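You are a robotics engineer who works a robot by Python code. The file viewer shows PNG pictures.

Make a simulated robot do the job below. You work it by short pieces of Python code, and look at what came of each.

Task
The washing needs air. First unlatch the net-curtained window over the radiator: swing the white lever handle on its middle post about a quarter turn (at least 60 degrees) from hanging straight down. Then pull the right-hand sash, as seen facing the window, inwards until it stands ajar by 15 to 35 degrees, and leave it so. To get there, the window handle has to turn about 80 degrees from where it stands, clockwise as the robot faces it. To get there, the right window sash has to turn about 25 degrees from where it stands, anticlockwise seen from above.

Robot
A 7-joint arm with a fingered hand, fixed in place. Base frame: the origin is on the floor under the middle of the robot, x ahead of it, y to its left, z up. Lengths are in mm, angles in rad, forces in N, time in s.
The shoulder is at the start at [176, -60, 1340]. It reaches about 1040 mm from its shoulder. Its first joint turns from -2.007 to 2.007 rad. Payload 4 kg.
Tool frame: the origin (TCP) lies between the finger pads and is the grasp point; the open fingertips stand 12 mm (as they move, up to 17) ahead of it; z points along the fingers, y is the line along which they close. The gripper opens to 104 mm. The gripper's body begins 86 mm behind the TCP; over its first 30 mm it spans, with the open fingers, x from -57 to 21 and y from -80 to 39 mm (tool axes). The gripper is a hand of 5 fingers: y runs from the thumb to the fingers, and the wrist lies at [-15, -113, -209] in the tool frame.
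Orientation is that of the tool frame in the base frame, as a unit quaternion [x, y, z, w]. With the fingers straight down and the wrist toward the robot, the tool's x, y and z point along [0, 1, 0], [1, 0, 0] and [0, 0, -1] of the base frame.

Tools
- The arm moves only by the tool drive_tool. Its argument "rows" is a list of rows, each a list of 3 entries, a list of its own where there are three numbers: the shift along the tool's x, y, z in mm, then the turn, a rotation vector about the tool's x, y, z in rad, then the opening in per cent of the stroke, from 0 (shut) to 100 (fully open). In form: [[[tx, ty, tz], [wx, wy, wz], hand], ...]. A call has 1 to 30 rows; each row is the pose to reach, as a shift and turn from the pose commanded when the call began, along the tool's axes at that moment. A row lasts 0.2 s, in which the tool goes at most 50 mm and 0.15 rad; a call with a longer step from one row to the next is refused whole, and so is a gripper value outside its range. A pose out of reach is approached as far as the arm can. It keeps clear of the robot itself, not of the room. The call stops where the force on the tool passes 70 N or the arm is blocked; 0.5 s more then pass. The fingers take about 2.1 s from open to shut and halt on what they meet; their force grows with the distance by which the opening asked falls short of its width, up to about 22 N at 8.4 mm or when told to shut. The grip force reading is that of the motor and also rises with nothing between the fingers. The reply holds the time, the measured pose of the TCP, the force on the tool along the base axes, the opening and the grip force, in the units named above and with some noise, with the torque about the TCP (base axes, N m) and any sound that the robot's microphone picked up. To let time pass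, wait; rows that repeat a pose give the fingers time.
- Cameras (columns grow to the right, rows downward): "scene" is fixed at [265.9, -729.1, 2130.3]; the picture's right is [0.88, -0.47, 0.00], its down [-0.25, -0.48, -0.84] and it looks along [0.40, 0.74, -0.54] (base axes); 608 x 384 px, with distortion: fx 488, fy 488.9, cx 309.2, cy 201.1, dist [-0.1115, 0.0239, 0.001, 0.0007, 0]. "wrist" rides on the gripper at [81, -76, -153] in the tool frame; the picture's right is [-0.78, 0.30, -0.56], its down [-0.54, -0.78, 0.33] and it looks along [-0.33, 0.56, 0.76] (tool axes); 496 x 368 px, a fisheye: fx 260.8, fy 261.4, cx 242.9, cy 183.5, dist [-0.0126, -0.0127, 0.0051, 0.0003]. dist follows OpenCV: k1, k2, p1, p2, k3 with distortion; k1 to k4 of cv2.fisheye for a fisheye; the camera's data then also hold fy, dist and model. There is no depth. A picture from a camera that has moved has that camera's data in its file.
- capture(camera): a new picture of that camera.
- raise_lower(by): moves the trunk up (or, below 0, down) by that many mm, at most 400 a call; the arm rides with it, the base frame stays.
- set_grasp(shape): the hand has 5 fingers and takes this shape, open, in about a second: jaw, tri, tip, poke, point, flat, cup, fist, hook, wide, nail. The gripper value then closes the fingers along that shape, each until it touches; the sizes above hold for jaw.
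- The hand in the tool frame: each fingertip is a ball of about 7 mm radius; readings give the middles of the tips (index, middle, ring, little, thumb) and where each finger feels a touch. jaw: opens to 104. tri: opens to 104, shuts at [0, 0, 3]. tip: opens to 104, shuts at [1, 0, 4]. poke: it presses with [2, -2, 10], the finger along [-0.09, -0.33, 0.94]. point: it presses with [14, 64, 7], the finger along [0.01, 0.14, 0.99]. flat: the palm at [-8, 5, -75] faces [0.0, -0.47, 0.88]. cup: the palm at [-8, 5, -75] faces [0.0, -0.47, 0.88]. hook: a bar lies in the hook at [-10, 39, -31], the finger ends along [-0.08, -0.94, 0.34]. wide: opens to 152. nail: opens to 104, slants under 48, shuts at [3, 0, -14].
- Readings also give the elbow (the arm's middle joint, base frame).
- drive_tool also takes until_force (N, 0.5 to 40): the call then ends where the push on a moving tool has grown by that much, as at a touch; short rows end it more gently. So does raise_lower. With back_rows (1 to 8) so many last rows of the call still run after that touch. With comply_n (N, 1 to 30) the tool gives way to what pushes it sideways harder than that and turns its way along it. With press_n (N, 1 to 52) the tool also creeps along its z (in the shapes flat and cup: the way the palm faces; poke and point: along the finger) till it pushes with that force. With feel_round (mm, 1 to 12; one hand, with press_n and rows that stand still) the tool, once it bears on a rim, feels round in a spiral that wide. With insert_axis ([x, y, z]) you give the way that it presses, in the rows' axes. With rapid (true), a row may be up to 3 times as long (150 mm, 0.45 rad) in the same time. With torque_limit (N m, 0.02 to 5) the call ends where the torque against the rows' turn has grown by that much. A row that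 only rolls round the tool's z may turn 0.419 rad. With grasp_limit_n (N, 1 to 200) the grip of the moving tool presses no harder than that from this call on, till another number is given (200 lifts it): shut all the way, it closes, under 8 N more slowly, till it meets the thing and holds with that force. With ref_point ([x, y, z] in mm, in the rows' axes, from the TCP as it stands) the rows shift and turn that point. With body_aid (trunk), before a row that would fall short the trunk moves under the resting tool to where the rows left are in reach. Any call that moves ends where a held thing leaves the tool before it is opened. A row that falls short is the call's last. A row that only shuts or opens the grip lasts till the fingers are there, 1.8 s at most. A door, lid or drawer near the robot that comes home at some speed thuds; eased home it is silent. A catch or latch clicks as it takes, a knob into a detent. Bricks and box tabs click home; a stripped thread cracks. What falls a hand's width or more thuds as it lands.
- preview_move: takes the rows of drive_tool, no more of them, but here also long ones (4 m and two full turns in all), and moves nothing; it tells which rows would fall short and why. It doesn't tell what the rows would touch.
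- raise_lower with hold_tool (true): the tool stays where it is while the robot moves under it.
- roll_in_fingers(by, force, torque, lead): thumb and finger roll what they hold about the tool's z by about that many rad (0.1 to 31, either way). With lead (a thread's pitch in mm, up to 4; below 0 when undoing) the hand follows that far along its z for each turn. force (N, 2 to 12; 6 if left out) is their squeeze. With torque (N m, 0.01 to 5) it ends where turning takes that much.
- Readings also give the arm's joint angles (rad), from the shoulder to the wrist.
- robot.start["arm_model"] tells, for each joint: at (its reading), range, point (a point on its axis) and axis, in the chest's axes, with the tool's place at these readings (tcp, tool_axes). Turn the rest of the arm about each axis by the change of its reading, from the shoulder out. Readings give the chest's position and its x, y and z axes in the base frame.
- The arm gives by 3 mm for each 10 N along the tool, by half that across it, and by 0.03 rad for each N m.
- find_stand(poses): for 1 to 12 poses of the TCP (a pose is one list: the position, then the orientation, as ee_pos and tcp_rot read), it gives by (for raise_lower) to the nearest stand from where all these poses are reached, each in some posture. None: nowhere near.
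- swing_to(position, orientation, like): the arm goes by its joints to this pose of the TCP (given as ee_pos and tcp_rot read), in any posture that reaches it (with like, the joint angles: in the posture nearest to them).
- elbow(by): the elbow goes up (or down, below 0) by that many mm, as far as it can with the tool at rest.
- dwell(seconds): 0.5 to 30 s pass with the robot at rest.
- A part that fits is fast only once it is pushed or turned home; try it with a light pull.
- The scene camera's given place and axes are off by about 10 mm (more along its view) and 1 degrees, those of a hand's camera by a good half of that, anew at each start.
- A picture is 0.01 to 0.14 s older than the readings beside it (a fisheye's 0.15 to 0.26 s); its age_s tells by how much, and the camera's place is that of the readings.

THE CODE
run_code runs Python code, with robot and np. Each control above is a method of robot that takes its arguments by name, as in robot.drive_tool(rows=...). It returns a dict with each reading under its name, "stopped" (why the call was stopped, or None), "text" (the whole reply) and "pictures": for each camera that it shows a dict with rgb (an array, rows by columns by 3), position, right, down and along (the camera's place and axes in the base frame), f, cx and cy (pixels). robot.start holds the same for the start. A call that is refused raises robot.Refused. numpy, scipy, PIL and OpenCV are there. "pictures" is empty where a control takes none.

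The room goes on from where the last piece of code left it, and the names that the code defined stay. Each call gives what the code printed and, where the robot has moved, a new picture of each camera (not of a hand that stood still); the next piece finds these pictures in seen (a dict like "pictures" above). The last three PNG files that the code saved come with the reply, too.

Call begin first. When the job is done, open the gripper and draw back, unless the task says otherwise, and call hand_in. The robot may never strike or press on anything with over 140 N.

Request:
begin()

```text
The code runs in /workdir/runs/start0.
time: 0.0
ee_pos: [529.5, 64.3, 1800.6]
tcp_rot: [0.708, 0.706, 0.0, 0.0]
ft_force: [0.5, 0.2, -0.8]
moment: [0.0, 0.0, 0.0]
width: 103.8
finger_force: 0.1
shape: jaw
fingertips: [[6.2, 58.2, 2.8], [-10.9, 58.7, 4.1], [-28.6, 58.9, -0.3], [-43.2, 56.8, -18.3], [-0.3, -58.4, 2.1]]
joint angles: [-0.522, -0.154, -0.068, 1.124, -0.276, 1.574, 0.367]
elbow: [155.1, -74.9, 1764.7]
trunk travel left (down, up): [-875.0, 35.0]
chest position: [176.7, -0.3, 1339.5]
chest axes: [[1.0, -0.0002, -0.0004], [0.0002, 1.0, 0.0001], [0.0004, -0.0001, 1.0]]
at 0 s; pictures: scene, wrist
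```

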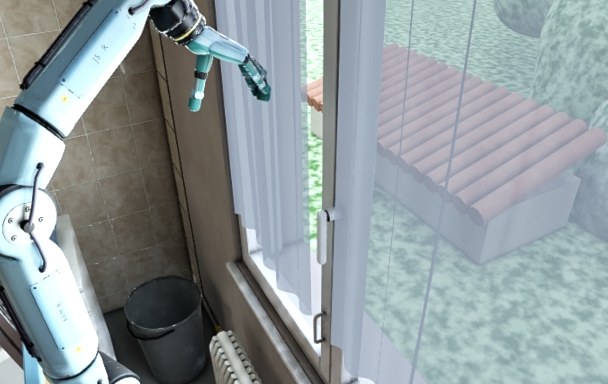

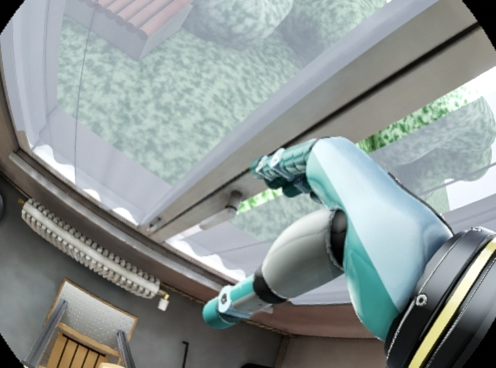

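```python
import numpy as np, cv2
from PIL import Image
s=robot.start
print(s.keys())
for k,v in s['pictures'].items():
    print(k,{a:b for a,b in v.items() if a!='rgb'})
print(s['arm_model'])
def save(img,name,sc=3,box=None):
    im=Image.fromarray(img)
    if box: im=im.crop(box)
    im=im.resize((int(im.width*sc),int(im.height*sc)),Image.LANCZOS); im.save(name)
save(s['pictures']['scene']['rgb'],'a.png',2.5)
save(s['pictures']['wrist']['rgb'],'b.png',3)
save(s['pictures']['scene']['rgb'],'c.png',6,(260,180,400,384))
```

```text
dict_keys(['stopped', 'text', 'time', 'ee_pos', 'tcp_rot', 'ft_force', 'moment', 'width', 'finger_force', 'shape', 'fingertips', 'joint angles', 'elbow', 'trunk travel left (down, up)', 'chest position', 'chest axes', 'pictures', 'arm_model'])
scene {'position': array([ 265.9, -729.1, 2130.3]), 'right': array([ 0.8824, -0.4705,  0.    ]), 'down': array([-0.2545, -0.4774, -0.841 ]), 'along': array([ 0.3956,  0.7421, -0.541 ]), 'f': 488.0, 'cx': 309.2, 'cy': 201.1, 'fy': 488.9, 'dist': array([-0.1115,  0.0239,  0.001 ,  0.0007,  0.    ]), 'model': 'radial', 'age_s': 0.118}
wrist {'position': array([ 450.6,  147.3, 1953.2]), 'right': array([ 0.2967, -0.776 ,  0.5565]), 'down': array([-0.7772, -0.5349, -0.3314]), 'along': array([ 0.5549, -0.3342, -0.7619]), 'f': 260.8, 'cx': 242.9, 'cy': 183.5, 'fy': 261.4, 'dist': array([-0.0126, -0.0127,  0.0051,  0.0003]), 'model': 'fisheye', 'age_s': 0.233}
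{'at': [-0.52116, -0.15429, -0.06737, 1.12417, -0.27594, 1.57481, 0.36617], 'range': [[-1.95477, 1.95477], [-0.31416, 2.70526], [-2.56563, 2.56563], [0.03491, 2.56563], [-2.86234, 2.86234], [-2.00713, 2.00713], [-3.00197, 3.00197]], 'point': [[-0.5, -59.8, -99.6], [-0.6, -59.8, 0.4], [-17.6, -69.5, 126.1], [-21.7, -74.9, 425.5], [47.5, -42.2, 526.6], [237.6, 49.1, 671.2], [279.8, 49.1, 615.3]], 'axis': [[0.0004, -0.0001, -1.0], [-0.4979, 0.8672, -0.0003], [-0.1338, -0.0764, 0.9881], [-0.4391, 0.8984, 0.01], [0.7435, 0.3571, 0.5655], [-0.2851, 0.9341, -0.215], [0.602, -0.0001, -0.7985]], 'slides': [False, False, False, False, False, False, False], 'tcp': [351.2, 64.1, 462.0], 'tool_axes': [[0.0009, 1.0, 0.0006], [1.0, -0.0009, 0.0003], [0.0003, 0.0006, -1.0]]}
at 0 s; pictures: a.png, b.png, c.png
```

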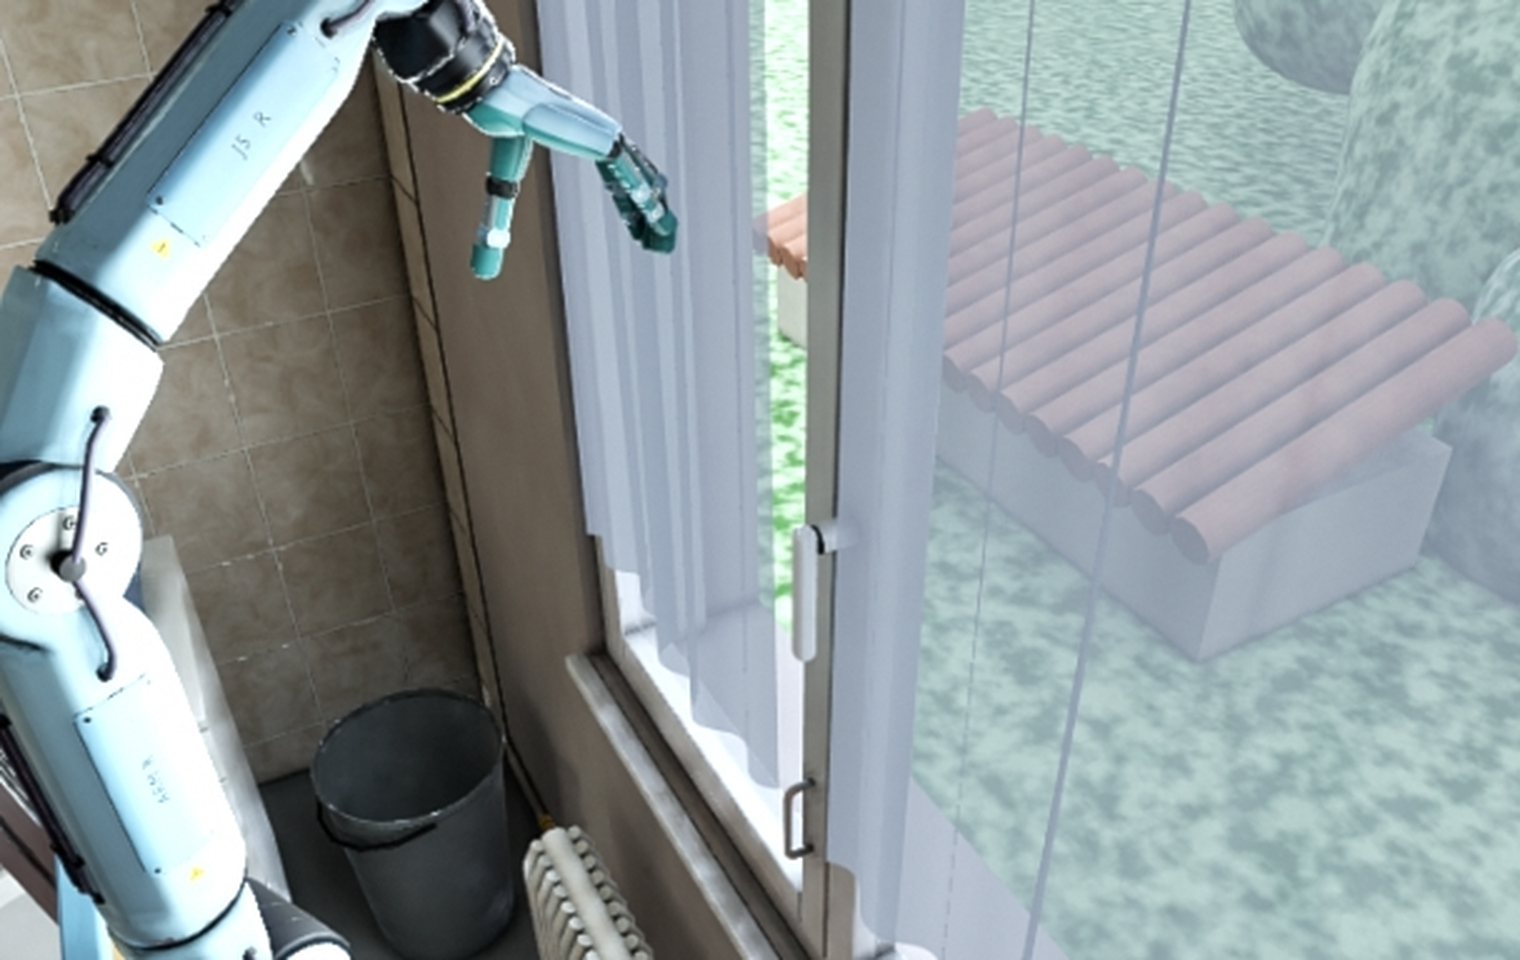

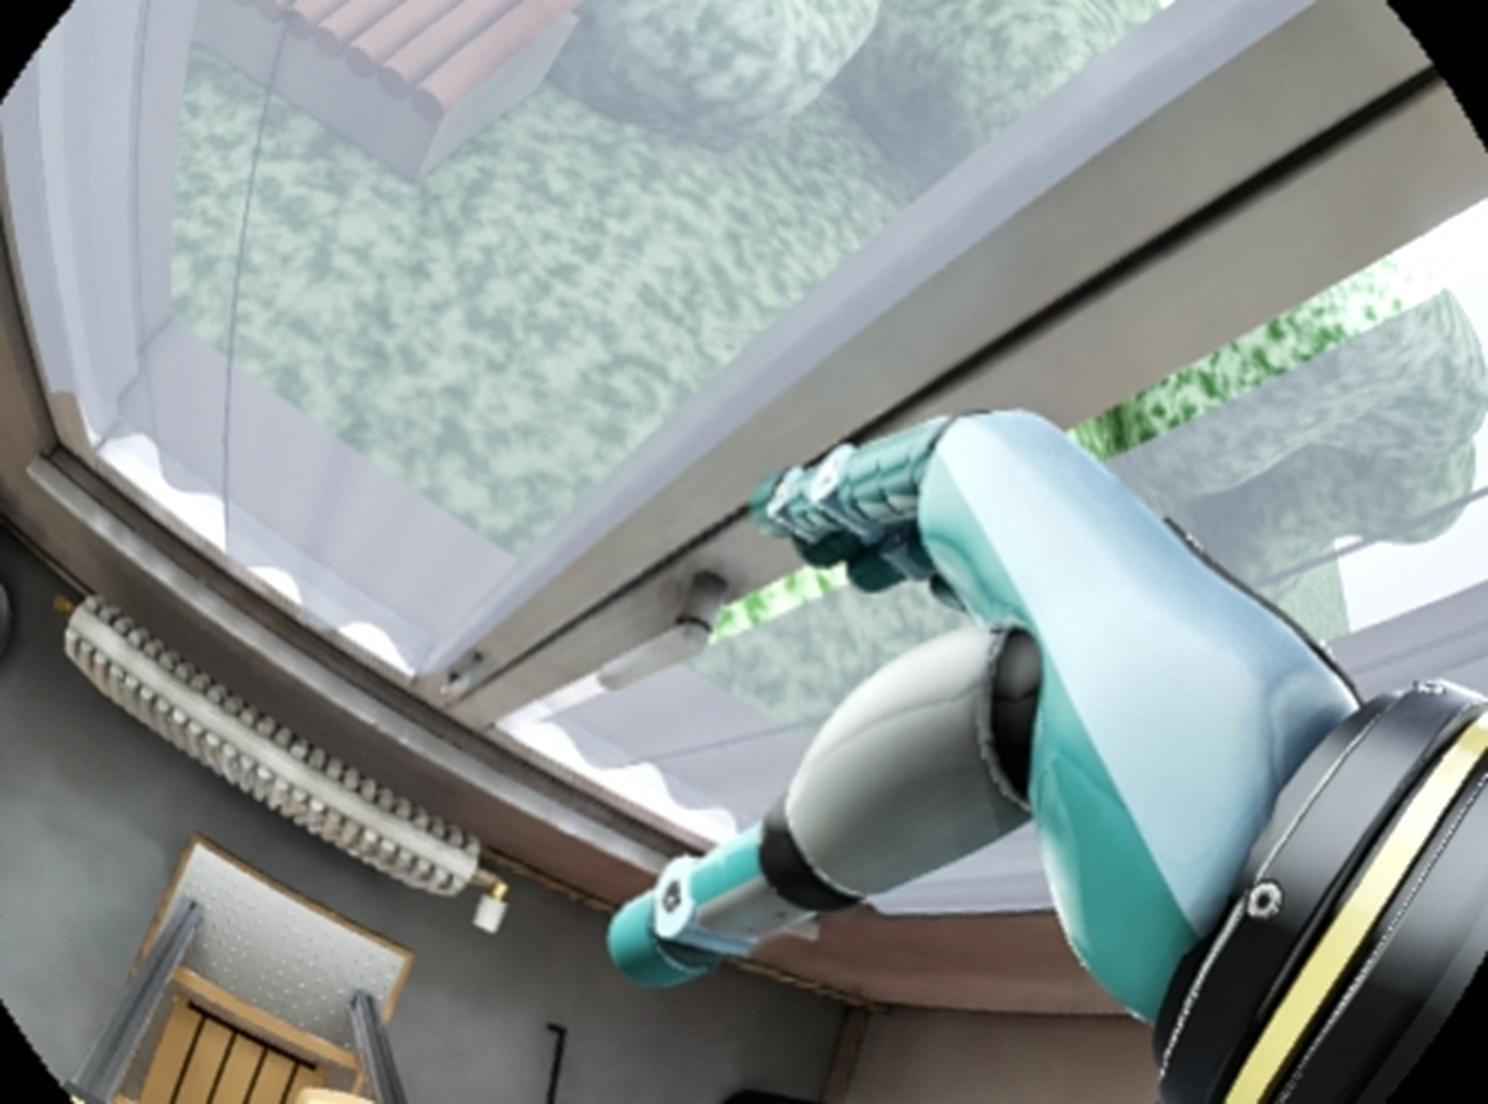

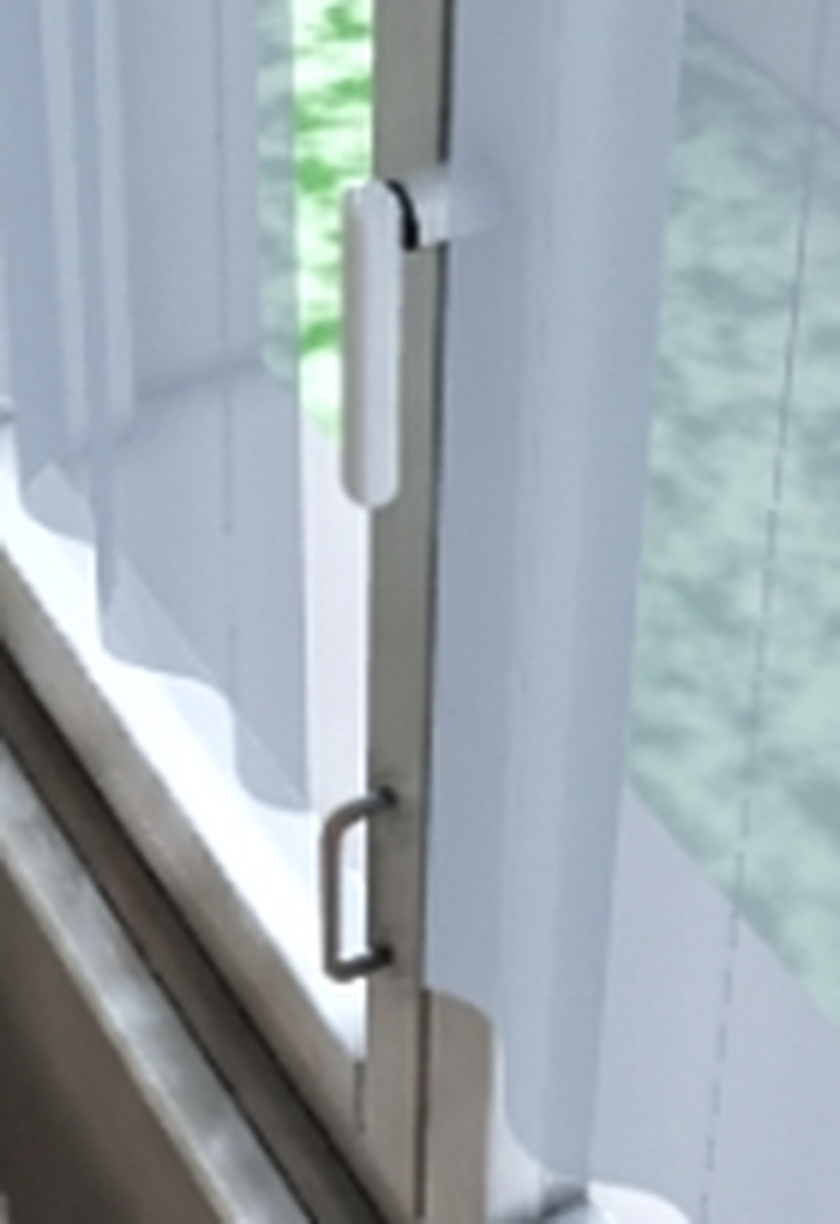

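```python
from scipy.spatial.transform import Rotation as Rot
np.set_printoptions(precision=3,suppress=True)
def ray(c,u,v):
    K=np.array([[c['f'],0,c['cx']],[0,c['fy'],c['cy']],[0,0,1]])
    p=np.array([[[u,v]]],float)
    if c['model']=='fisheye':
        x=(u-c['cx'])/c['f'];y=(v-c['cy'])/c['fy'];td=np.hypot(x,y);t=td;k=c['dist']
        for i in range(30): t=td/(1+k[0]*t**2+k[1]*t**4+k[2]*t**6+k[3]*t**8)
        l=np.array([np.sin(t)*x/td,np.sin(t)*y/td,np.cos(t)])
    else:
        q=cv2.undistortPoints(p,K,np.array(c['dist']))[0,0]; l=np.array([q[0],q[1],1])
    d=l[0]*c['right']+l[1]*c['down']+l[2]*c['along']
    return np.array(c['position']),d/np.linalg.norm(d)
def proj(c,P):
    P=np.atleast_2d(P)-c['position']
    L=np.stack([P@c['right'],P@c['down'],P@c['along']],1)
    K=np.array([[c['f'],0,c['cx']],[0,c['fy'],c['cy']],[0,0,1]])
    if c['model']=='fisheye':
        r=np.hypot(L[:,0],L[:,1]);t=np.arctan2(r,L[:,2]);k=c['dist']
        td=t*(1+k[0]*t**2+k[1]*t**4+k[2]*t**6+k[3]*t**8)
        return np.stack([c['cx']+c['f']*td*L[:,0]/r,c['cy']+c['fy']*td*L[:,1]/r],1)
    return cv2.projectPoints(L,np.zeros(3),np.zeros(3),K,np.array(c['dist']))[0][:,0]
def tri(*rs):
    A=np.zeros((3,3));b=np.zeros(3)
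    for o,d in rs:
        M=np.eye(3)-np.outer(d,d);A+=M;b+=M@o
    p=np.linalg.solve(A,b)
    return p,[round(float(np.linalg.norm(np.cross(p-o,d))),1) for o,d in rs]
S0=s['pictures']['scene'];W0=s['pictures']['wrist']
save(W0['rgb'],'b.png',8,(130,170,270,260))
print('top lever',tri(ray(S0,260+372/6,180+205/6),ray(W0,680/3,640/3)))
print('base',tri(ray(S0,260+480/6,180+195/6),ray(W0,708/3,585/3)))
print('tip',tri(ray(S0,260+372/6,180+495/6),ray(W0,530/3,712/3)))
print('pull top',tri(ray(S0,260+388/6,180+798/6),ray(W0,480/3,657/3)))
print('sill left',tri(ray(S0,568/2.5,660/2.5),ray(W0,30/3,468/3)))
print('rad left',tri(ray(S0,545/2.5,822/2.5),ray(W0,63/3,604/3)))
```

```text
top lever (array([ 667.56 ,  -16.179, 1566.359]), [8.7, 8.7])
base (array([ 710.774,  -21.243, 1561.678]), [5.4, 5.4])
tip (array([ 654.785,    4.259, 1417.14 ]), [33.5, 33.5])
pull top (array([ 711.534,   33.857, 1221.463]), [5.6, 5.6])
sill left (array([662.595, 687.636, 919.057]), [1.6, 1.6])
rad left (array([570.366, 608.241, 683.205]), [1.9, 1.9])
at 0 s; pictures: b.png
```

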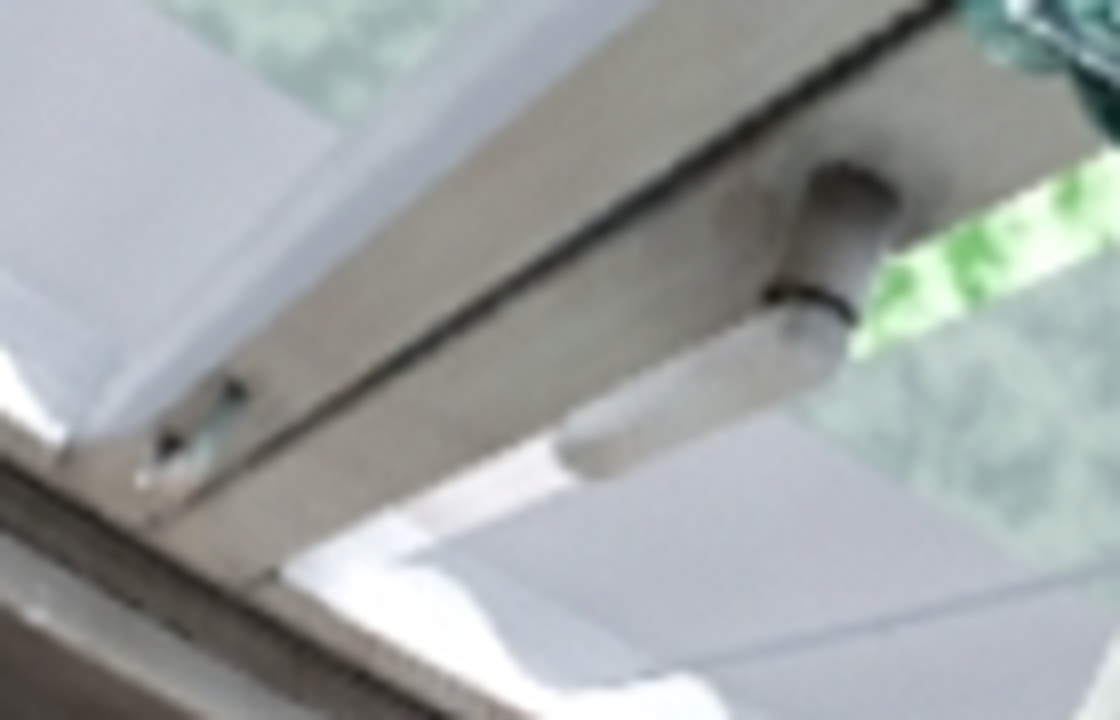

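```python
print('tip',tri(ray(S0,260+372/6,180+490/6),ray(W0,130+590/8,170+455/8)))
print('top',tri(ray(S0,260+372/6,180+210/6),ray(W0,130+805/8,170+335/8)))
RA=np.array([[0,0,-1],[0,1,0],[1,0,0]],float).T
RB=np.array([[0,0,1],[0,-1,0],[1,0,0]],float).T
piv=np.array([668,-20,1562.]); hinge=np.array([712,-640,0.])
def pose(R0,th,ph,r=70,back=0):
    Rx=Rot.from_rotvec([np.radians(th),0,0]).as_matrix(); Rz=Rot.from_rotvec([0,0,np.radians(ph)]).as_matrix()
    p=piv+Rx@np.array([-back,0,-r]); p=hinge+Rz@(p-hinge)
    return p,Rz@Rx@R0
def pl(p,R): return list(map(float,p))+list(map(float,Rot.from_matrix(R).as_quat()))
for n,R0 in(('A',RA),('B',RB)):
    ps=[pose(R0,0,0,back=80),pose(R0,0,0),pose(R0,45,0),pose(R0,85,0),pose(R0,85,12),pose(R0,85,25),pose(R0,85,25,back=50)]
    print(n,robot.find_stand(poses=[pl(*p) for p in ps]))
    for p in ps: print(p[0],robot.find_stand(poses=[pl(*p)])['text'])
```

```text
tip (array([ 667.302,  -24.526, 1450.489]), [5.6, 5.6])
top (array([ 668.821,  -20.109, 1568.891]), [4.9, 4.9])
A {'stopped': None, 'text': 'by: None', 'by': None, 'pictures': {}}
[ 588.  -20. 1492.] by: -100.0
[ 668.  -20. 1492.] by: 0.0
[ 668.      29.497 1512.503] by: -100.0
[ 668.      49.734 1555.899] by: 0.0
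[ 525.558   25.513 1555.899] by: None
[ 380.628  -33.484 1555.899] by: None
[ 335.313  -54.615 1555.899] by: -600.0
B {'stopped': None, 'text': 'by: None', 'by': None, 'pictures': {}}
[ 588.  -20. 1492.] by: -600.0
[ 668.  -20. 1492.] by: 0.0
[ 668.      29.497 1512.503] by: 0.0
[ 668.      49.734 1555.899] by: 0.0
[ 525.558   25.513 1555.899] by: None
[ 380.628  -33.484 1555.899] by: None
[ 335.313  -54.615 1555.899] by: None
at 0 s; pictures: scene, wrist
```

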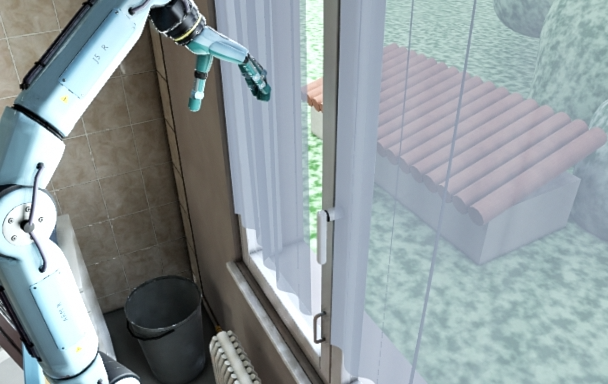

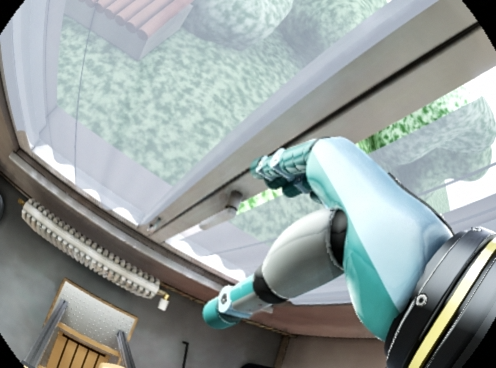

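```python
am=s['arm_model']
AT=np.array(am['at']);RNG=np.array(am['range']);PT=np.array(am['point']);AX=np.array(am['axis']);AX/=np.linalg.norm(AX,axis=1)[:,None]
T0=np.array(am['tcp']);RT0=Rot.from_matrix(np.array(am['tool_axes']).T).as_matrix()
def rod(a,t):
    K=np.array([[0,-a[2],a[1]],[a[2],0,-a[0]],[-a[1],a[0],0]]);return np.eye(3)+np.sin(t)*K+(1-np.cos(t))*K@K
def fk(q,ch=None):
    if ch is None: R=np.eye(3);t=np.array([176.7,-0.3,1339.5])
    else: t,R=ch
    pts=[];axs=[]
    for i in range(7):
        pts.append(R@PT[i]+t);axs.append(R@AX[i])
        Ri=rod(AX[i],q[i]-AT[i]); t=t+R@(PT[i]-Ri@PT[i]); R=R@Ri
    return R@T0+t,R@RT0,np.array(pts),np.array(axs)
print(fk(np.zeros(7)))
print(fk(AT))
def ik(p,R,q0,ch=None,it=80,margin=0.03):
    q=np.array(q0,float)
    for _ in range(it):
        pp,RR,pts,axs=fk(q,ch)
        e=np.r_[(p-pp)/300,Rot.from_matrix(R@RR.T).as_rotvec()]
        if np.linalg.norm(e)<1e-3: return q,True
        J=np.vstack([np.cross(axs,pp-pts).T/300,axs.T])
        act=np.ones(7)
        for k in range(2):
            Jw=J*act
            dq=Jw.T@np.linalg.solve(Jw@Jw.T+1e-3*np.eye(6),e)
            act[((q<=RNG[:,0]+margin+1e-6)&(dq<0))|((q>=RNG[:,1]-margin-1e-6)&(dq>0))]=0
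        n=np.abs(dq).max()
        if n>0.4:dq*=0.4/n
        q=np.clip(q+dq,RNG[:,0]+margin,RNG[:,1]-margin)
    return q,False
print(RNG)
```

```text
(array([ 210.761,  -44.967, 2375.342]), array([[-0.   , -0.799,  0.601],
       [ 1.   , -0.   ,  0.   ],
       [-0.   ,  0.601,  0.799]]), array([[ 176.2  ,  -60.1  , 1239.9  ],
       [ 176.103,  -60.069, 1339.9  ],
       [ 176.067,  -60.04 , 1467.115],
       [ 215.972,  -60.04 , 1763.921],
       [ 175.798,  -60.015, 1884.192],
       [ 175.65 ,  -59.973, 2139.893],
       [ 175.566,  -59.973, 2209.933]]), array([[ 0.   , -0.   , -1.   ],
       [-0.   ,  1.   , -0.   ],
       [-0.   ,  0.   ,  1.   ],
       [-0.   ,  1.   , -0.   ],
       [-0.001,  0.   ,  1.   ],
       [-0.   ,  1.   , -0.   ],
       [-0.001,  0.   ,  1.   ]]))
(array([ 527.9,   63.8, 1801.5]), array([[ 0.001,  1.   ,  0.   ],
       [ 1.   , -0.001,  0.001],
       [ 0.001,  0.   , -1.   ]]), array([[ 176.2,  -60.1, 1239.9],
       [ 176.1,  -60.1, 1339.9],
       [ 159.1,  -69.8, 1465.6],
       [ 155. ,  -75.2, 1765. ],
       [ 224.2,  -42.5, 1866.1],
       [ 414.3,   48.8, 2010.7],
       [ 456.5,   48.8, 1954.8]]), array([[ 0.   , -0.   , -1.   ],
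       [-0.498,  0.867, -0.   ],
       [-0.134, -0.076,  0.988],
       [-0.439,  0.898,  0.01 ],
       [ 0.743,  0.357,  0.565],
       [-0.285,  0.934, -0.215],
       [ 0.602, -0.   , -0.798]]))
[[-1.955  1.955]
 [-0.314  2.705]
 [-2.566  2.566]
 [ 0.035  2.566]
 [-2.862  2.862]
 [-2.007  2.007]
 [-3.002  3.002]]
at 0 s; pictures: none, as the robot has not moved
```

```python
def RAb(b): return RA@Rot.from_rotvec([np.radians(b),0,0]).as_matrix()
print(RAb(30), pose(RAb(30),90,0)[1])
for b in (20,30,40,50,60,75):
    R0=RAb(b)
    ps=[pose(R0,0,0,back=60),pose(R0,0,0),pose(R0,45,0),pose(R0,85,0),pose(R0,85,12),pose(R0,85,25),pose(R0,85,25,back=50)]
    print(b,robot.find_stand(poses=[pl(*p) for p in ps])['by'],[robot.find_stand(poses=[pl(*p)])['by'] for p in ps])
```

```text
[[ 0.     0.5    0.866]
 [ 0.     0.866 -0.5  ]
 [-1.     0.     0.   ]] [[ 0.     0.5    0.866]
 [ 1.     0.    -0.   ]
 [-0.     0.866 -0.5  ]]
20 None [-100.0, -100.0, -100.0, 0.0, None, None, None]
30 None [-100.0, -100.0, 0.0, 0.0, None, None, -500.0]
40 None [-100.0, 0.0, 0.0, 0.0, None, None, None]
50 None [-100.0, 0.0, 0.0, 0.0, None, None, None]
60 None [0.0, 0.0, 0.0, 0.0, None, None, None]
75 None [0.0, 0.0, 0.0, 0.0, None, None, None]
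at 0 s; pictures: scene, wrist
```

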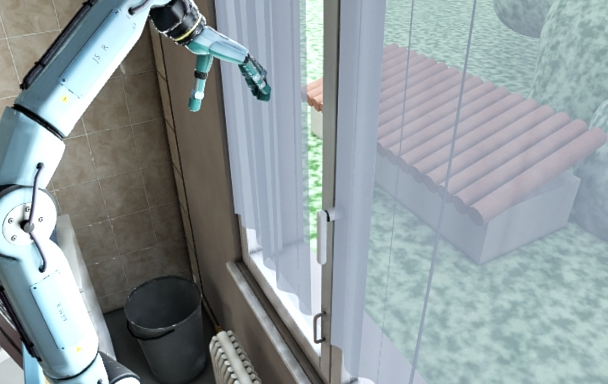

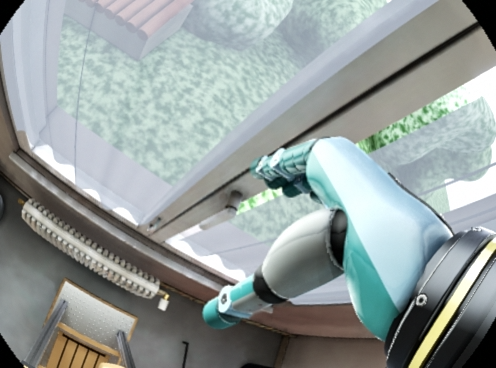

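```python
cur=s
def curpose(r=None):
    r=r or cur
    return np.array(r['ee_pos'],float),Rot.from_quat(r['tcp_rot']).as_matrix()
def rel(p,R,p0,R0,hand): return [list(map(float,R0.T@(p-p0))),list(map(float,Rot.from_matrix(R0.T@R).as_rotvec())),float(hand)]
p0,R0c=curpose()
rng=np.random.default_rng(0)
def iks(p,R,ch=None,n=12):
    out=[]
    for i in range(n):
        q0=AT if i==0 else rng.uniform(RNG[:,0],RNG[:,1])
        q,ok=ik(p,R,q0,ch,it=50)
        if ok: out.append(q)
    return out
for b in (30,60,90):
    for ph in (0,12,25):
        p,R=pose(RAb(b),85,ph)
        w=p+R@np.array([-15,-113,-209])
        print(b,ph,'wrist',w,np.linalg.norm(w-[176,-60,1340]),len(iks(p,R)))
        print(robot.preview_move(rows=[rel(p,R,p0,R0c,100)])['text'])
```

```text
30 0 wrist [ 430.501   35.369 1563.82 ] 352.08158191897905 4
would fall short: row 1 (row 1: joint 2 at its end (1 is at the shoulder); short by 216.0 mm and 0.803 rad; another posture of the arm reaches the last pose; with body_aid the robot looks for a place from which the rows are in reach)
fingertips at the last pose, as now bent (base frame): [[698.0, 60.0, 1605.0], [699.0, 43.0, 1607.0], [696.0, 26.0, 1610.0], [678.0, 12.0, 1619.0], [639.0, 45.0, 1505.0]]
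30 12 wrist [ 296.235  -37.916 1563.82 ] 255.02875738917902 0
would fall short: row 1 (row 1: joint 2 at its end (1 is at the shoulder); short by 212.0 mm and 0.908 rad; the last pose is in reach with the trunk moved by -550.0 mm; with body_aid the robot looks for a place from which the rows are in reach)
fingertips at the last pose, as now bent (base frame): [[553.0, 42.0, 1605.0], [558.0, 26.0, 1607.0], [558.0, 8.0, 1610.0], [544.0, -9.0, 1619.0], [498.0, 15.0, 1505.0]]
30 25 wrist [ 171.452 -146.874 1563.82 ] 240.1319434137664 0
would fall short: row 1 (row 1: joint 2 at its end (1 is at the shoulder); short by 271.0 mm and 1.03 rad; the last pose is in reach with the trunk moved by -550.0 mm; with body_aid the robot looks for a place from which the rows are in reach)
fingertips at the last pose, as now bent (base frame): [[403.0, -11.0, 1605.0], [412.0, -26.0, 1607.0], [416.0, -43.0, 1610.0], [406.0, -63.0, 1619.0], [356.0, -50.0, 1505.0]]
60 0 wrist [ 465.639   45.642 1681.232] 459.8806673215859 5
every row is in reach
fingertips at the last pose, as now bent (base frame): [[718.0, 58.0, 1582.0], [719.0, 41.0, 1584.0], [717.0, 24.0, 1588.0], [706.0, 11.0, 1605.0], [616.0, 47.0, 1526.0]]
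60 12 wrist [ 328.47   -20.563 1681.232] 375.8212537074423 0
would fall short: row 1 (row 1: joint 2 at its end (1 is at the shoulder); short by 195.0 mm and 0.454 rad; the last pose is in reach with the trunk moved by -450.0 mm; with body_aid the robot looks for a place from which the rows are in reach)
fingertips at the last pose, as now bent (base frame): [[573.0, 44.0, 1582.0], [578.0, 28.0, 1584.0], [579.0, 11.0, 1589.0], [571.0, -4.0, 1605.0], [476.0, 12.0, 1526.0]]
60 25 wrist [ 198.957 -122.714 1681.232] 347.7058548304436 0
would fall short: row 1 (row 1: joint 2 at its end (1 is at the shoulder); short by 261.0 mm and 0.611 rad; the last pose is in reach with the trunk moved by -450.0 mm; with body_aid the robot looks for a place from which the rows are in reach)
fingertips at the last pose, as now bent (base frame): [[422.0, -5.0, 1582.0], [431.0, -19.0, 1584.0], [436.0, -35.0, 1588.0], [432.0, -52.0, 1605.0], [335.0, -58.0, 1526.0]]
90 0 wrist [ 555.      53.006 1765.411] 580.8494130638063 8
every row is in reach
fingertips at the last pose, as now bent (base frame): [[724.0, 56.0, 1553.0], [725.0, 39.0, 1554.0], [725.0, 22.0, 1559.0], [723.0, 9.0, 1579.0], [607.0, 49.0, 1555.0]]
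90 12 wrist [ 414.347    5.22  1765.411] 491.9730388667162 5
would fall short: row 1 (row 1: joint 2 at its end (1 is at the shoulder); short by 145.0 mm and 0.122 rad; another posture of the arm reaches the last pose; with body_aid the robot looks for a place from which the rows are in reach)
fingertips at the last pose, as now bent (base frame): [[579.0, 43.0, 1553.0], [584.0, 27.0, 1554.0], [587.0, 10.0, 1559.0], [588.0, -3.0, 1579.0], [466.0, 13.0, 1555.0]]
90 25 wrist [ 276.833  -78.274 1765.411] 437.5794527086444 0
would fall short: row 1 (row 1: joint 2 at its end (1 is at the shoulder); short by 242.0 mm and 0.349 rad; no clear posture reaches the last pose from here; with body_aid the robot looks for a place from which the rows are in reach)
fingertips at the last pose, as now bent (base frame): [[429.0, -4.0, 1553.0], [437.0, -19.0, 1554.0], [444.0, -34.0, 1559.0], [448.0, -47.0, 1579.0], [326.0, -59.0, 1555.0]]
at 0 s; pictures: scene, wrist
```

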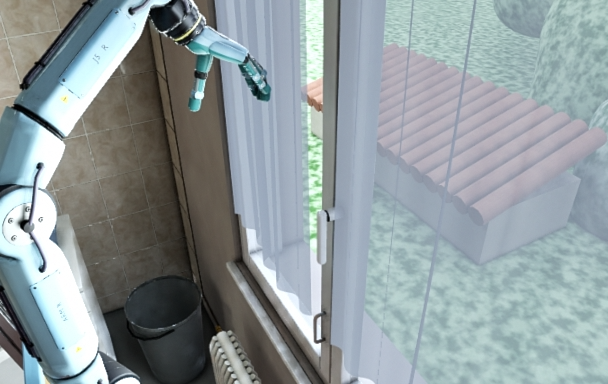

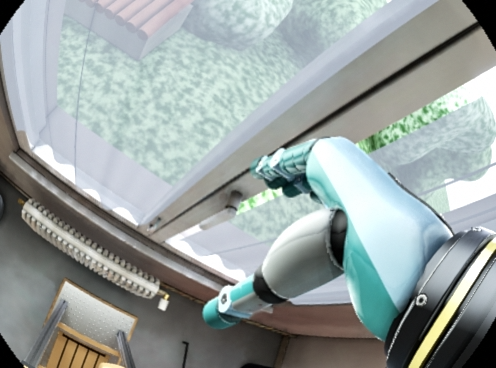

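```python
def onplane(c,u,v,ax,val):
    o,d=ray(c,u,v);return o+d*(val-o[ax])/d[ax]
for z in (0,300,600):
    print(z,[onplane(W0,u/3,v/3,2,z) for u,v in((195,838),(412,955),(180,975),(355,1060),(555,1028))])
print('right sill',onplane(W0,860/3,925/3,0,700), 'gap bottom',onplane(W0,130+150/8,170+520/8,0,712))
print('left frame corner',onplane(W0,60/3,445/3,0,712),onplane(S0,605/2.5,650/2.5,0,712))
save(W0['rgb'],'b.png',6,(0,220,230,368))
```

```text
0 [array([351.027, 278.228,   0.   ]), array([ 351.365, -310.954,    0.   ]), array([ 28.73 , 182.177,   0.   ]), array([  33.019, -277.318,   -0.   ]), array([ 312.162, -731.006,    0.   ])]
300 [array([366.321, 258.118, 300.   ]), array([ 366.607, -240.569,  300.   ]), array([ 93.527, 176.82 , 300.   ]), array([  97.157, -212.099,  300.   ]), array([ 333.425, -596.103,  300.   ])]
600 [array([381.615, 238.008, 600.   ]), array([ 381.849, -170.184,  600.   ]), array([158.324, 171.464, 600.   ]), array([ 161.295, -146.881,  600.   ]), array([ 354.689, -461.201,  600.   ])]
right sill [ 700.    -792.793  920.564] gap bottom [712.      7.881 971.187]
left frame corner [712.    666.628 927.777] [712.    647.536 949.781]
at 0 s; pictures: b.png
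```

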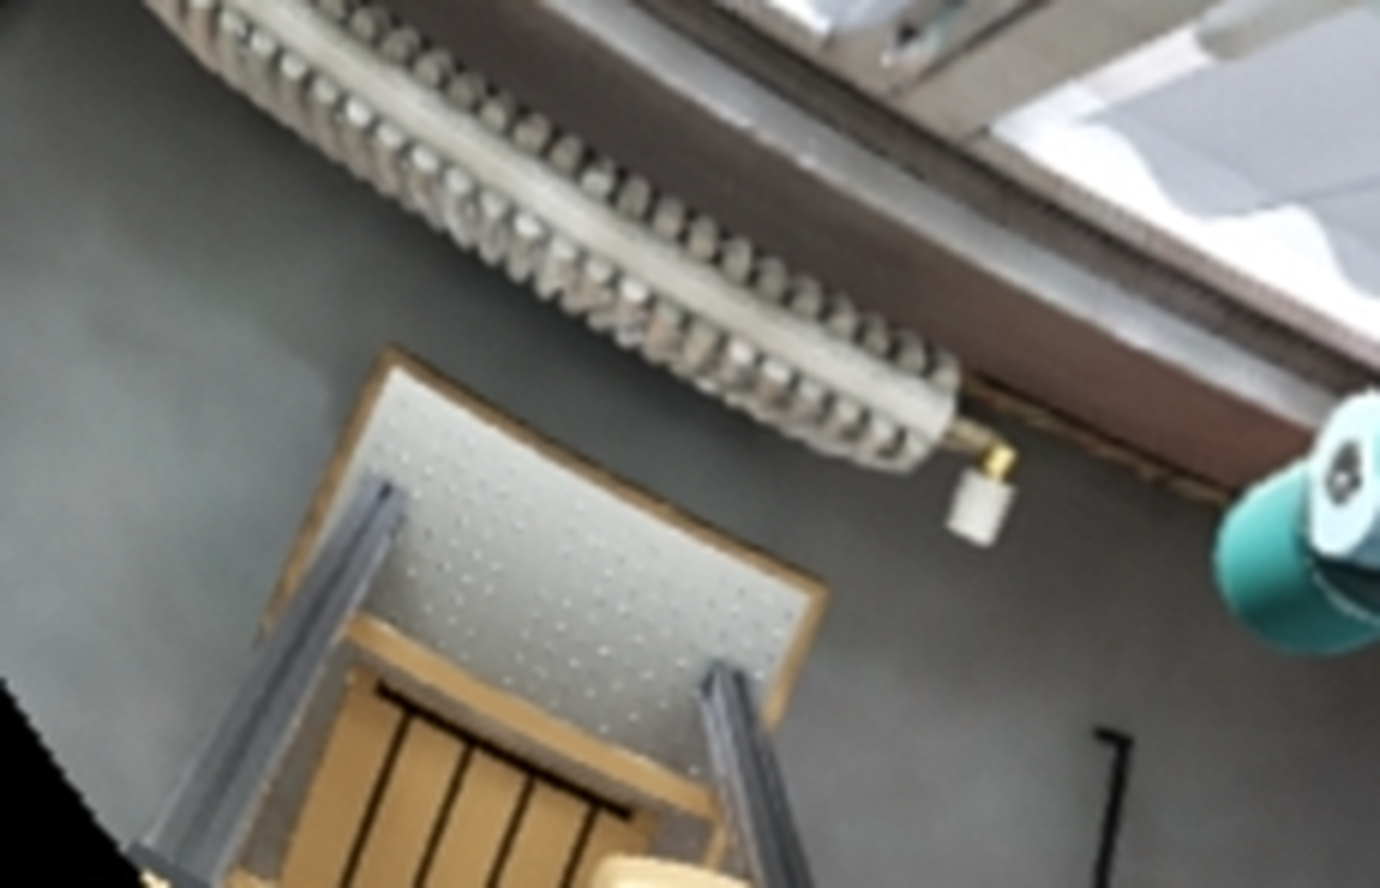

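```python
cur=robot.raise_lower(by=-200)
print(cur['text'])
```

```text
time: 2.9
ee_pos: [527.8, 64.3, 1601.9]
tcp_rot: [0.707, 0.707, 0.0, 0.0]
ft_force: [-0.2, 0.2, -0.6]
moment: [0.0, -0.02, 0.0]
width: 103.8
finger_force: 0.0
shape: jaw
fingertips: [[6.2, 58.2, 2.8], [-10.9, 58.7, 4.1], [-28.6, 58.9, -0.3], [-43.2, 56.8, -18.3], [-0.3, -58.4, 2.1]]
joint angles: [-0.26, -0.23, 0.143, 1.19, -0.209, 1.578, 0.344]
elbow: [153.9, -70.2, 1564.3]
trunk travel left (down, up): [-675.0, 235.0]
chest position: [213.8, 0.5, 1140.3]
chest axes: [[1.0, 0.0, -0.0005], [0.0, 1.0, 0.0001], [0.0005, -0.0001, 1.0]]
at 3 s; pictures: scene, wrist
```

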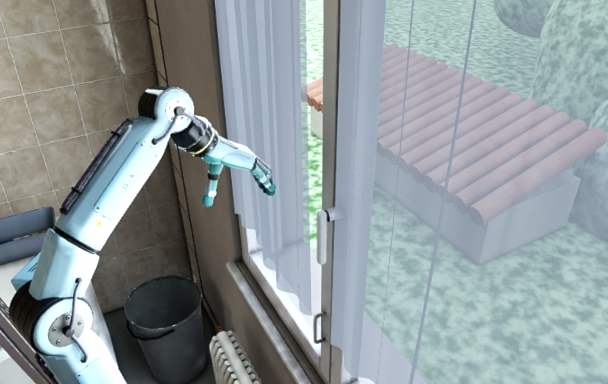

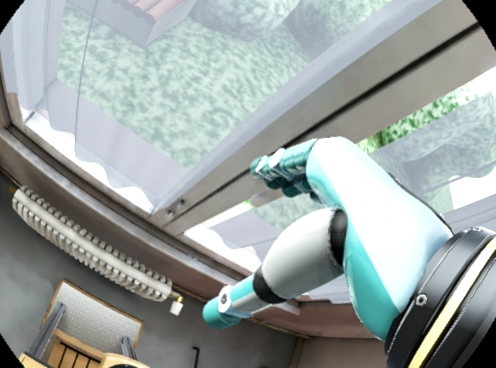

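```python
W1=seen['wrist']
def goto(p,R=None,hand=100,step=25,astep=0.08,prev=False,**kw):
    global cur,cmd
    p0,R0=cmd
    if R is None:R=R0
    p=np.array(p,float)
    rv=Rot.from_matrix(R0.T@R).as_rotvec()
    n=int(max(1,np.ceil(np.linalg.norm(p-p0)/step),np.ceil(np.linalg.norm(rv)/astep)))
    n=min(n,30)
    rows=[[list(map(float,R0.T@(p-p0)*(i/n))),list(map(float,rv*i/n)),float(hand)] for i in range(1,n+1)]
    if prev: return robot.preview_move(rows=rows)['text']
    cur=robot.drive_tool(rows=rows,**kw)
    cmd=curpose() if cur['stopped'] else (p,R)
    return cur
def brief(r=None):
    r=r or cur
    print({k:r.get(k) for k in ('stopped','time','ee_pos','tcp_rot','ft_force','moment','width','finger_force','joint angles','elbow','chest position')})
cur=robot.raise_lower(by=-250,hold_tool=True)
print(cur['text'])
```

```text
time: 4.8
ee_pos: [528.2, 63.8, 1601.6]
tcp_rot: [0.708, 0.706, 0.0, 0.0]
ft_force: [0.1, -0.2, 0.6]
moment: [-0.04, 0.02, 0.0]
width: 103.8
finger_force: 0.1
shape: jaw
fingertips: [[6.2, 58.2, 2.8], [-10.9, 58.7, 4.1], [-28.6, 58.9, -0.3], [-43.2, 56.8, -18.3], [-0.3, -58.4, 2.1]]
joint angles: [-0.288, -0.047, 0.204, 0.696, -0.295, 1.892, 0.316]
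elbow: [241.2, -46.3, 1488.7]
out of reach, approached as far as the arm can: row 1
trunk travel left (down, up): [-597.0, 313.0]
chest position: [226.8, 0.7, 1060.8]
chest axes: [[1.0, 0.0, -0.0007], [0.0, 1.0, 0.0001], [0.0007, -0.0001, 1.0]]
at 5 s; pictures: scene, wrist
```

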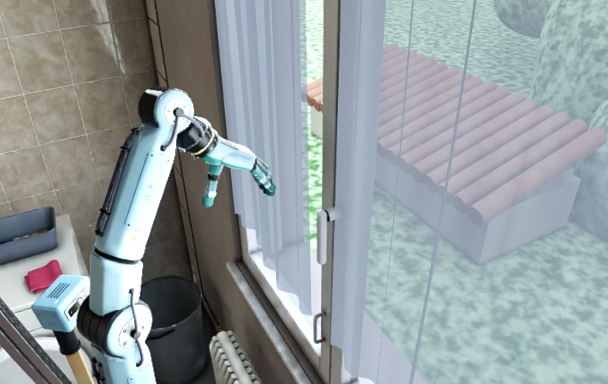

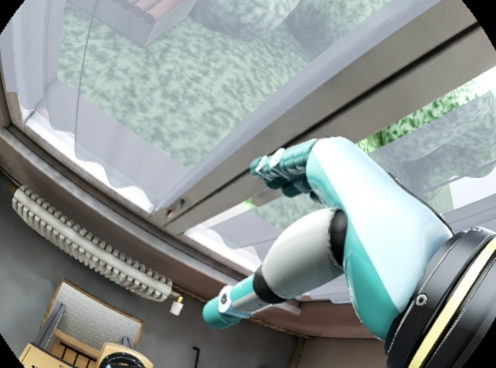

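```python
def chest(z): return (np.array([np.interp(z,[700,900,1061,1140,1340],[270,250,227,214,177]),0.5,z]),np.eye(3))
def margin(q): return np.minimum(q-RNG[:,0],RNG[:,1]-q).min()
def ik2(p,R,q0,ch,ns=3):
    q,ok=ik(p,R,q0,ch,it=30)
    if not ok: return q,ok
    mid=RNG.mean(1);hw=(RNG[:,1]-RNG[:,0])/2
    for _ in range(ns):
        pp,RR,pts,axs=fk(q,ch)
        J=np.vstack([np.cross(axs,pp-pts).T/300,axs.T])
        n=np.linalg.svd(J)[2][-1]
        g=-(np.exp(-(RNG[:,1]-q)/0.2)-np.exp(-(q-RNG[:,0])/0.2))
        q2,ok2=ik(p,R,q+n*np.clip(n@g*0.5,-0.05,0.05),ch,it=8)
        if ok2:q=q2
    return q,True
import time
t0=time.time()
for z in (1060,980,900,820):
  for b in (0,20,40,60):
    ch=chest(z);R0=RAb(b)
    path=[pose(R0,85,ph) for ph in (26,22,18,14,10,5,0)]+[pose(R0,th,0) for th in (65,45,25,0)]
    best=None
    for q in iks(*path[0],ch,n=8):
        qs=[];ok=True
        for P in path:
            q,ok=ik2(*P,q,ch)
            if not ok:break
            qs.append(q)
        sc=(len(qs),min([margin(x) for x in qs]) if qs else 0)
        if best is None or sc>best[0]:best=(sc,qs)
    if best and best[1]: print(z,b,best[0],best[1][0],best[1][-1],fk(best[1][0],ch)[2][3])
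    else: print(z,b,None)
print(time.time()-t0)
```

```text
1060 0 None
1060 20 None
1060 40 None
1060 60 None
980 0 None
980 20 None
980 40 None
980 60 None
900 0 None
900 20 None
900 40 None
900 60 (2, np.float64(0.028275593815437927)) [ 0.531 -0.284 -0.426  0.618  1.176  1.974 -0.503] [ 0.974 -0.286 -0.167  0.667  1.311  1.95  -0.514] [ 168.53   -31.004 1317.583]
820 0 None
820 20 None
820 40 (3, np.float64(0.029108318244619735)) [ 0.234 -0.276 -0.644  0.499  1.256  1.702 -0.4  ] [ 1.081 -0.285 -0.114  0.637  1.475  1.626 -0.443] [ 169.399  -63.027 1237.08 ]
820 60 None
5.7591962814331055
at 5 s; pictures: none, as the robot has not moved
```

```python
# analytic IK over swivel
Q0=fk(np.zeros(7),(np.zeros(3),np.eye(3)))
Sh=Q0[2][1]; El0=Q0[2][3]-Sh; Wr0=Q0[2][5]-Q0[2][3]; Rt0=Q0[1]; wt=Rt0.T@(Q0[2][5]-Q0[0])
El0[1]=0;Wr0[1]=0
print(Sh,El0,Wr0,wt)
def Ry(a): return rod(np.array([0,1.,0]),a)
def Rz(a): return rod(np.array([0,0,1.]),a)
PSI=np.radians(np.arange(0,360,4))
def zyz(M):
    b=np.arccos(np.clip(M[:,2,2],-1,1));a=np.arctan2(M[:,1,2],M[:,0,2]);c=np.arctan2(M[:,2,1],-M[:,2,0])
    w=lambda x:(x+np.pi)%(2*np.pi)-np.pi
    return np.stack([a,b,c],1),np.stack([w(a+np.pi),-b,w(c+np.pi)],1)
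def aik(p,R,ch):
    w=p+R@wt-(ch[0]+Sh);d=np.linalg.norm(w)
    l1=np.linalg.norm(El0);l2=np.linalg.norm(Wr0)
    c=(d*d-l1*l1-l2*l2)/(2*l1*l2)
    if abs(c)>1:return None
    q4=np.arccos(c)+np.arctan2(El0[0],El0[2])-np.arctan2(Wr0[0],Wr0[2])
    v=El0+Ry(q4)@Wr0;u=w/d
    Rb=Rz(np.arctan2(u[1],u[0]))@Ry(np.arccos(u[2])-np.arctan2(v[0],v[2]))
    M=Rot.from_rotvec(PSI[:,None]*u).as_matrix()@Rb
    N=np.transpose(M@Ry(q4),(0,2,1))@(R@Rt0.T)
    out=[]
    for a in zyz(M):
        a=a*[-1,1,1]
        for b in zyz(N):
            out.append(np.c_[a,np.full(len(a),q4),b])
    return np.array(out)
def amarg(Q): return np.minimum(Q-RNG[:,0],RNG[:,1]-Q).min(-1)
Q=aik(*fk(AT)[:2],chest(1339.5));m=amarg(Q);i=np.unravel_index(m.argmax(),m.shape);print(Q[i],fk(Q[i])[0],fk(AT)[0])
def RG(b,g,flip=False):
    R=RAb(b)
    if flip:R=R@Rz(np.pi)
    return R@Ry(np.radians(g))
for flip in (False,True):
  for z in (1340,1200,1060,950,850):
    print('flip',flip,'z',z,' cols g=-75..75')
    for b in (-60,-30,0,20,40,60,80):
        line=''
        for g in range(-75,76,15):
            ms=[]
            for ph in (0,8,16,25):
                Q=aik(*pose(RG(b,g,flip),88,ph),chest(z))
                ms.append(-9 if Q is None else amarg(Q).max())
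            line+=' '+''.join('#' if x>0.15 else '+' if x>0.02 else '.' for x in ms)
        print('%4d'%b,line)
```

```text
[ -0.597 -59.769   0.4  ] [ 39.869   0.    424.021] [-40.323   0.    375.972] [ -14.96  -113.523 -209.243]
[ 1.283  0.332  2.345  1.126 -0.802  1.768  0.686] [ 527.46    63.417 1801.406] [ 527.9   63.8 1801.5]
flip False z 1340  cols g=-75..75
 -60  ###. ###. ##+. ##+. ##.. ##.. ##+. ##+. ###+ #### ####
 -30  ###. ##.. ##.. #+.. #... #... #... #+.. ##.. ###+ ####
   0  ##+. ##.. #+.. #... +... .... .... +... #+.. ##+. ###+
  20  ##.. ##.. #+.. #... +... +... +... +... #... #++. ##++
  40  ##.. ##.. #+.. #+.. #+.. #+.. #+.. #+.. #+.+ #+++ ##++
  60  ##+. ##.. ##.. ##.. #+.. #+.. #+.. ##.. ##+. ###+ ##++
  80  ##+. ##+. ##.. ##.. ##.. ##.. ##.. ##+. ##++ ###+ ####
flip False z 1200  cols g=-75..75
 -60  #### ###. ###. ##+. ##.. ##.. ##+. ##+. ###+ #### ####
 -30  ###. ##+. ##.. #+.. #... #... #... #+.. ##+. #### ####
   0  ###. ##+. ##.. #+.. #... #... #... #+.. ##++ ###+ ####
  20  ##+. ##.. #+.. #+.. #... #... #... #+.. ##+. ###+ ####
  40  ##.. #+.. #+.. #... #... +... +... #... #+.. ##+. ###+
  60  ##.. #+.. #+.. #+.. #... #... +... #... #+.. ##+. ###+
  80  ##.. ##.. ##.. #+.. #+.. #... #... #+.. #+.. ##+. ##++
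flip False z 1060  cols g=-75..75
 -60  ###+ ###+ ###+ ###. ###. ###. ###+ #### #### #### ####
 -30  ###+ ##+. ##+. ##+. ##.. ##.. ##.. ##+. ###+ ###+ ####
   0  ##+. #+.. #+.. #+.. #... +... +... #... #+.. ##++ ###+
  20  #+.. #+.. #... #... +... .... .... +... #... #++. ##++
  40  #+.. #+.. #... #... +... .... .... +... +... #+.. ##+.
  60  #+.. #+.. #+.. #... #... +... +... +... #... #+.. ##+.
  80  ##.. ##.. ##.. #+.. #+.. #+.. #+.. #+.. #+.. #+.. ##+.
flip False z 950  cols g=-75..75
 -60  ###+ ###. ###. ###. ##+. ##+. ###. ###+ ###+ #### ####
 -30  ##+. ##+. ##.. ##.. #+.. #+.. #+.. #+.. ##+. ###+ ###+
   0  ##+. #+.. #+.. #... +... +... .... +... #+.. ##+. ###+
  20  ##.. #+.. #+.. #... +... .... .... .... +... #+.. ##+.
  40  ##.. #+.. #+.. #... +... +... .... .... +... #+.. ##+.
  60  ##.. ##.. ##.. #+.. #+.. #+.. #+.. #+.. #+.. #+.. #+..
  80  ##+. .#+. .#+. ..#. ..+. .... ..+. .#+. ##+. ##+. ##+.
flip False z 850  cols g=-75..75
 -60  .##+ ###. ###. ##+. ##+. ##+. ##+. ##+. ###+ #### ####
 -30  ###. ##+. ##.. #+.. #... #... #... #+.. ##+. ###+ ####
   0  ##+. ##.. #+.. #... +... .... .... +... #... ##+. ##++
  20  ##+. ##.. #+.. #... +... +... .... +... +... #+.. ##++
  40  ##+. ##+. ##+. ##.. #+.. #+.+ #+.+ #+.+ #+++ #+++ ##++
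  60  .##+ .##+ ..#+ .... .... .... .... .... .##+ ###+ ##++
  80  ..#+ .... .... .... .... .... .... .... .... .... ###+
flip True z 1340  cols g=-75..75
 -60  ##++ #+.. +... +... .... +... +... #... #+.. ##.. ##+.
 -30  ###+ ##++ #+.. +... +... +... #... #+.. ##.. ##+. ###.
   0  #### ###+ ##+. #+.. #+.. #+.. ##.. ##.. ##+. ##+. ###.
  20  #### ###+ ##+. ##.. #+.. #+.. ##.. ##+. ##+. ###. ###.
  40  #### #### ##++ ##+. ##+. ##+. ##+. ##+. ###. ###. ###+
  60  #### #### ###+ ###+ ###. ###. ###. ###. +##. +##+ .##+
  80  #### #### +#++ +++. .++. ..++ ..++ ..++ .+#+ .+## .###
flip True z 1200  cols g=-75..75
 -60  ##+. ##+. #++. #+.. #... #... #+.. ##.. ##.. ##.. ##..
 -30  ##+. #+.. #+.. #... +... #... #... #+.. #+.. ##.. ##..
   0  ###+ ##+. #+.. #... +... #... #... #+.. #+.. ##.. ##+.
  20  ###+ ##+. #+.. #+.. #... #... #+.. #+.. ##.. ##+. +#+.
  40  ###+ ###+ ##+. ##.. ##.. ##.. ##.. ##+. +++. .#+. .#+.
  60  ###+ +#++ +++. .+.. .... .... .... ..+. ..+. .+#. .+#+
  80  #### ++++ .... .... .... .... .... ...+ ..++ ..#+ .+#+
flip True z 1060  cols g=-75..75
 -60  #+.. #+.. #... +... +... #... #... #+.. #+.. #+.. ##..
 -30  ##.. #... +... .... .... +... #... #... #+.. #+.. ##+.
   0  ###. ##.. #... +... +... +... #... #+.. ##.. ##+. .#+.
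  20  ##+. ##+. #+.. #+.. #+.. #+.. #+.. ##.. +++. .+.. .++.
  40  ..+. .... .... .... .... .... .... .... .... ..+. ..+.
  60  ..+. .... .... .... .... .... .... .... .... .... ..+.
  80  .+++ .... .... .... .... .... .... .... .... ...+ ..#+
flip True z 950  cols g=-75..75
 -60  #+.. #... +... +... +... +... #... #... #+.. #+.. ##+.
 -30  ##+. #+.. +... .... .... .... +... #... #+.. ##+. .#+.
   0  .+.. ##+. ##+. #+.. #... #+.. #+.. ##.. .#+. .++. ..+.
  20  .... .... .... .... .... .... .... .... .... .... ....
  40  .... .... .... .... .... .... .... .... .... .... ....
  60  .... .... .... .... .... .... .... .... .... .... ...+
  80  .... .... .... .... .... .... .... .... .... .... ..++
flip True z 850  cols g=-75..75
 -60  ##+. #+.. +... .... .... +... #... #... ##.. ##+. .##+
 -30  .... ##+. #++. +... +... +... #... #+.. .#+. ..#+ ...+
   0  .... .... .... .... .... .... .... .... .... .... ....
  20  .... .... .... .... .... .... .... .... .... .... ....
  40  .... .... .... .... .... .... .... .... .... .... ....
  60  .... .... .... .... .... .... .... .... .... .... ....
  80  .... .... .... .... .... .... .... .... .... .... ....
at 5 s; pictures: none, as the robot has not moved
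```

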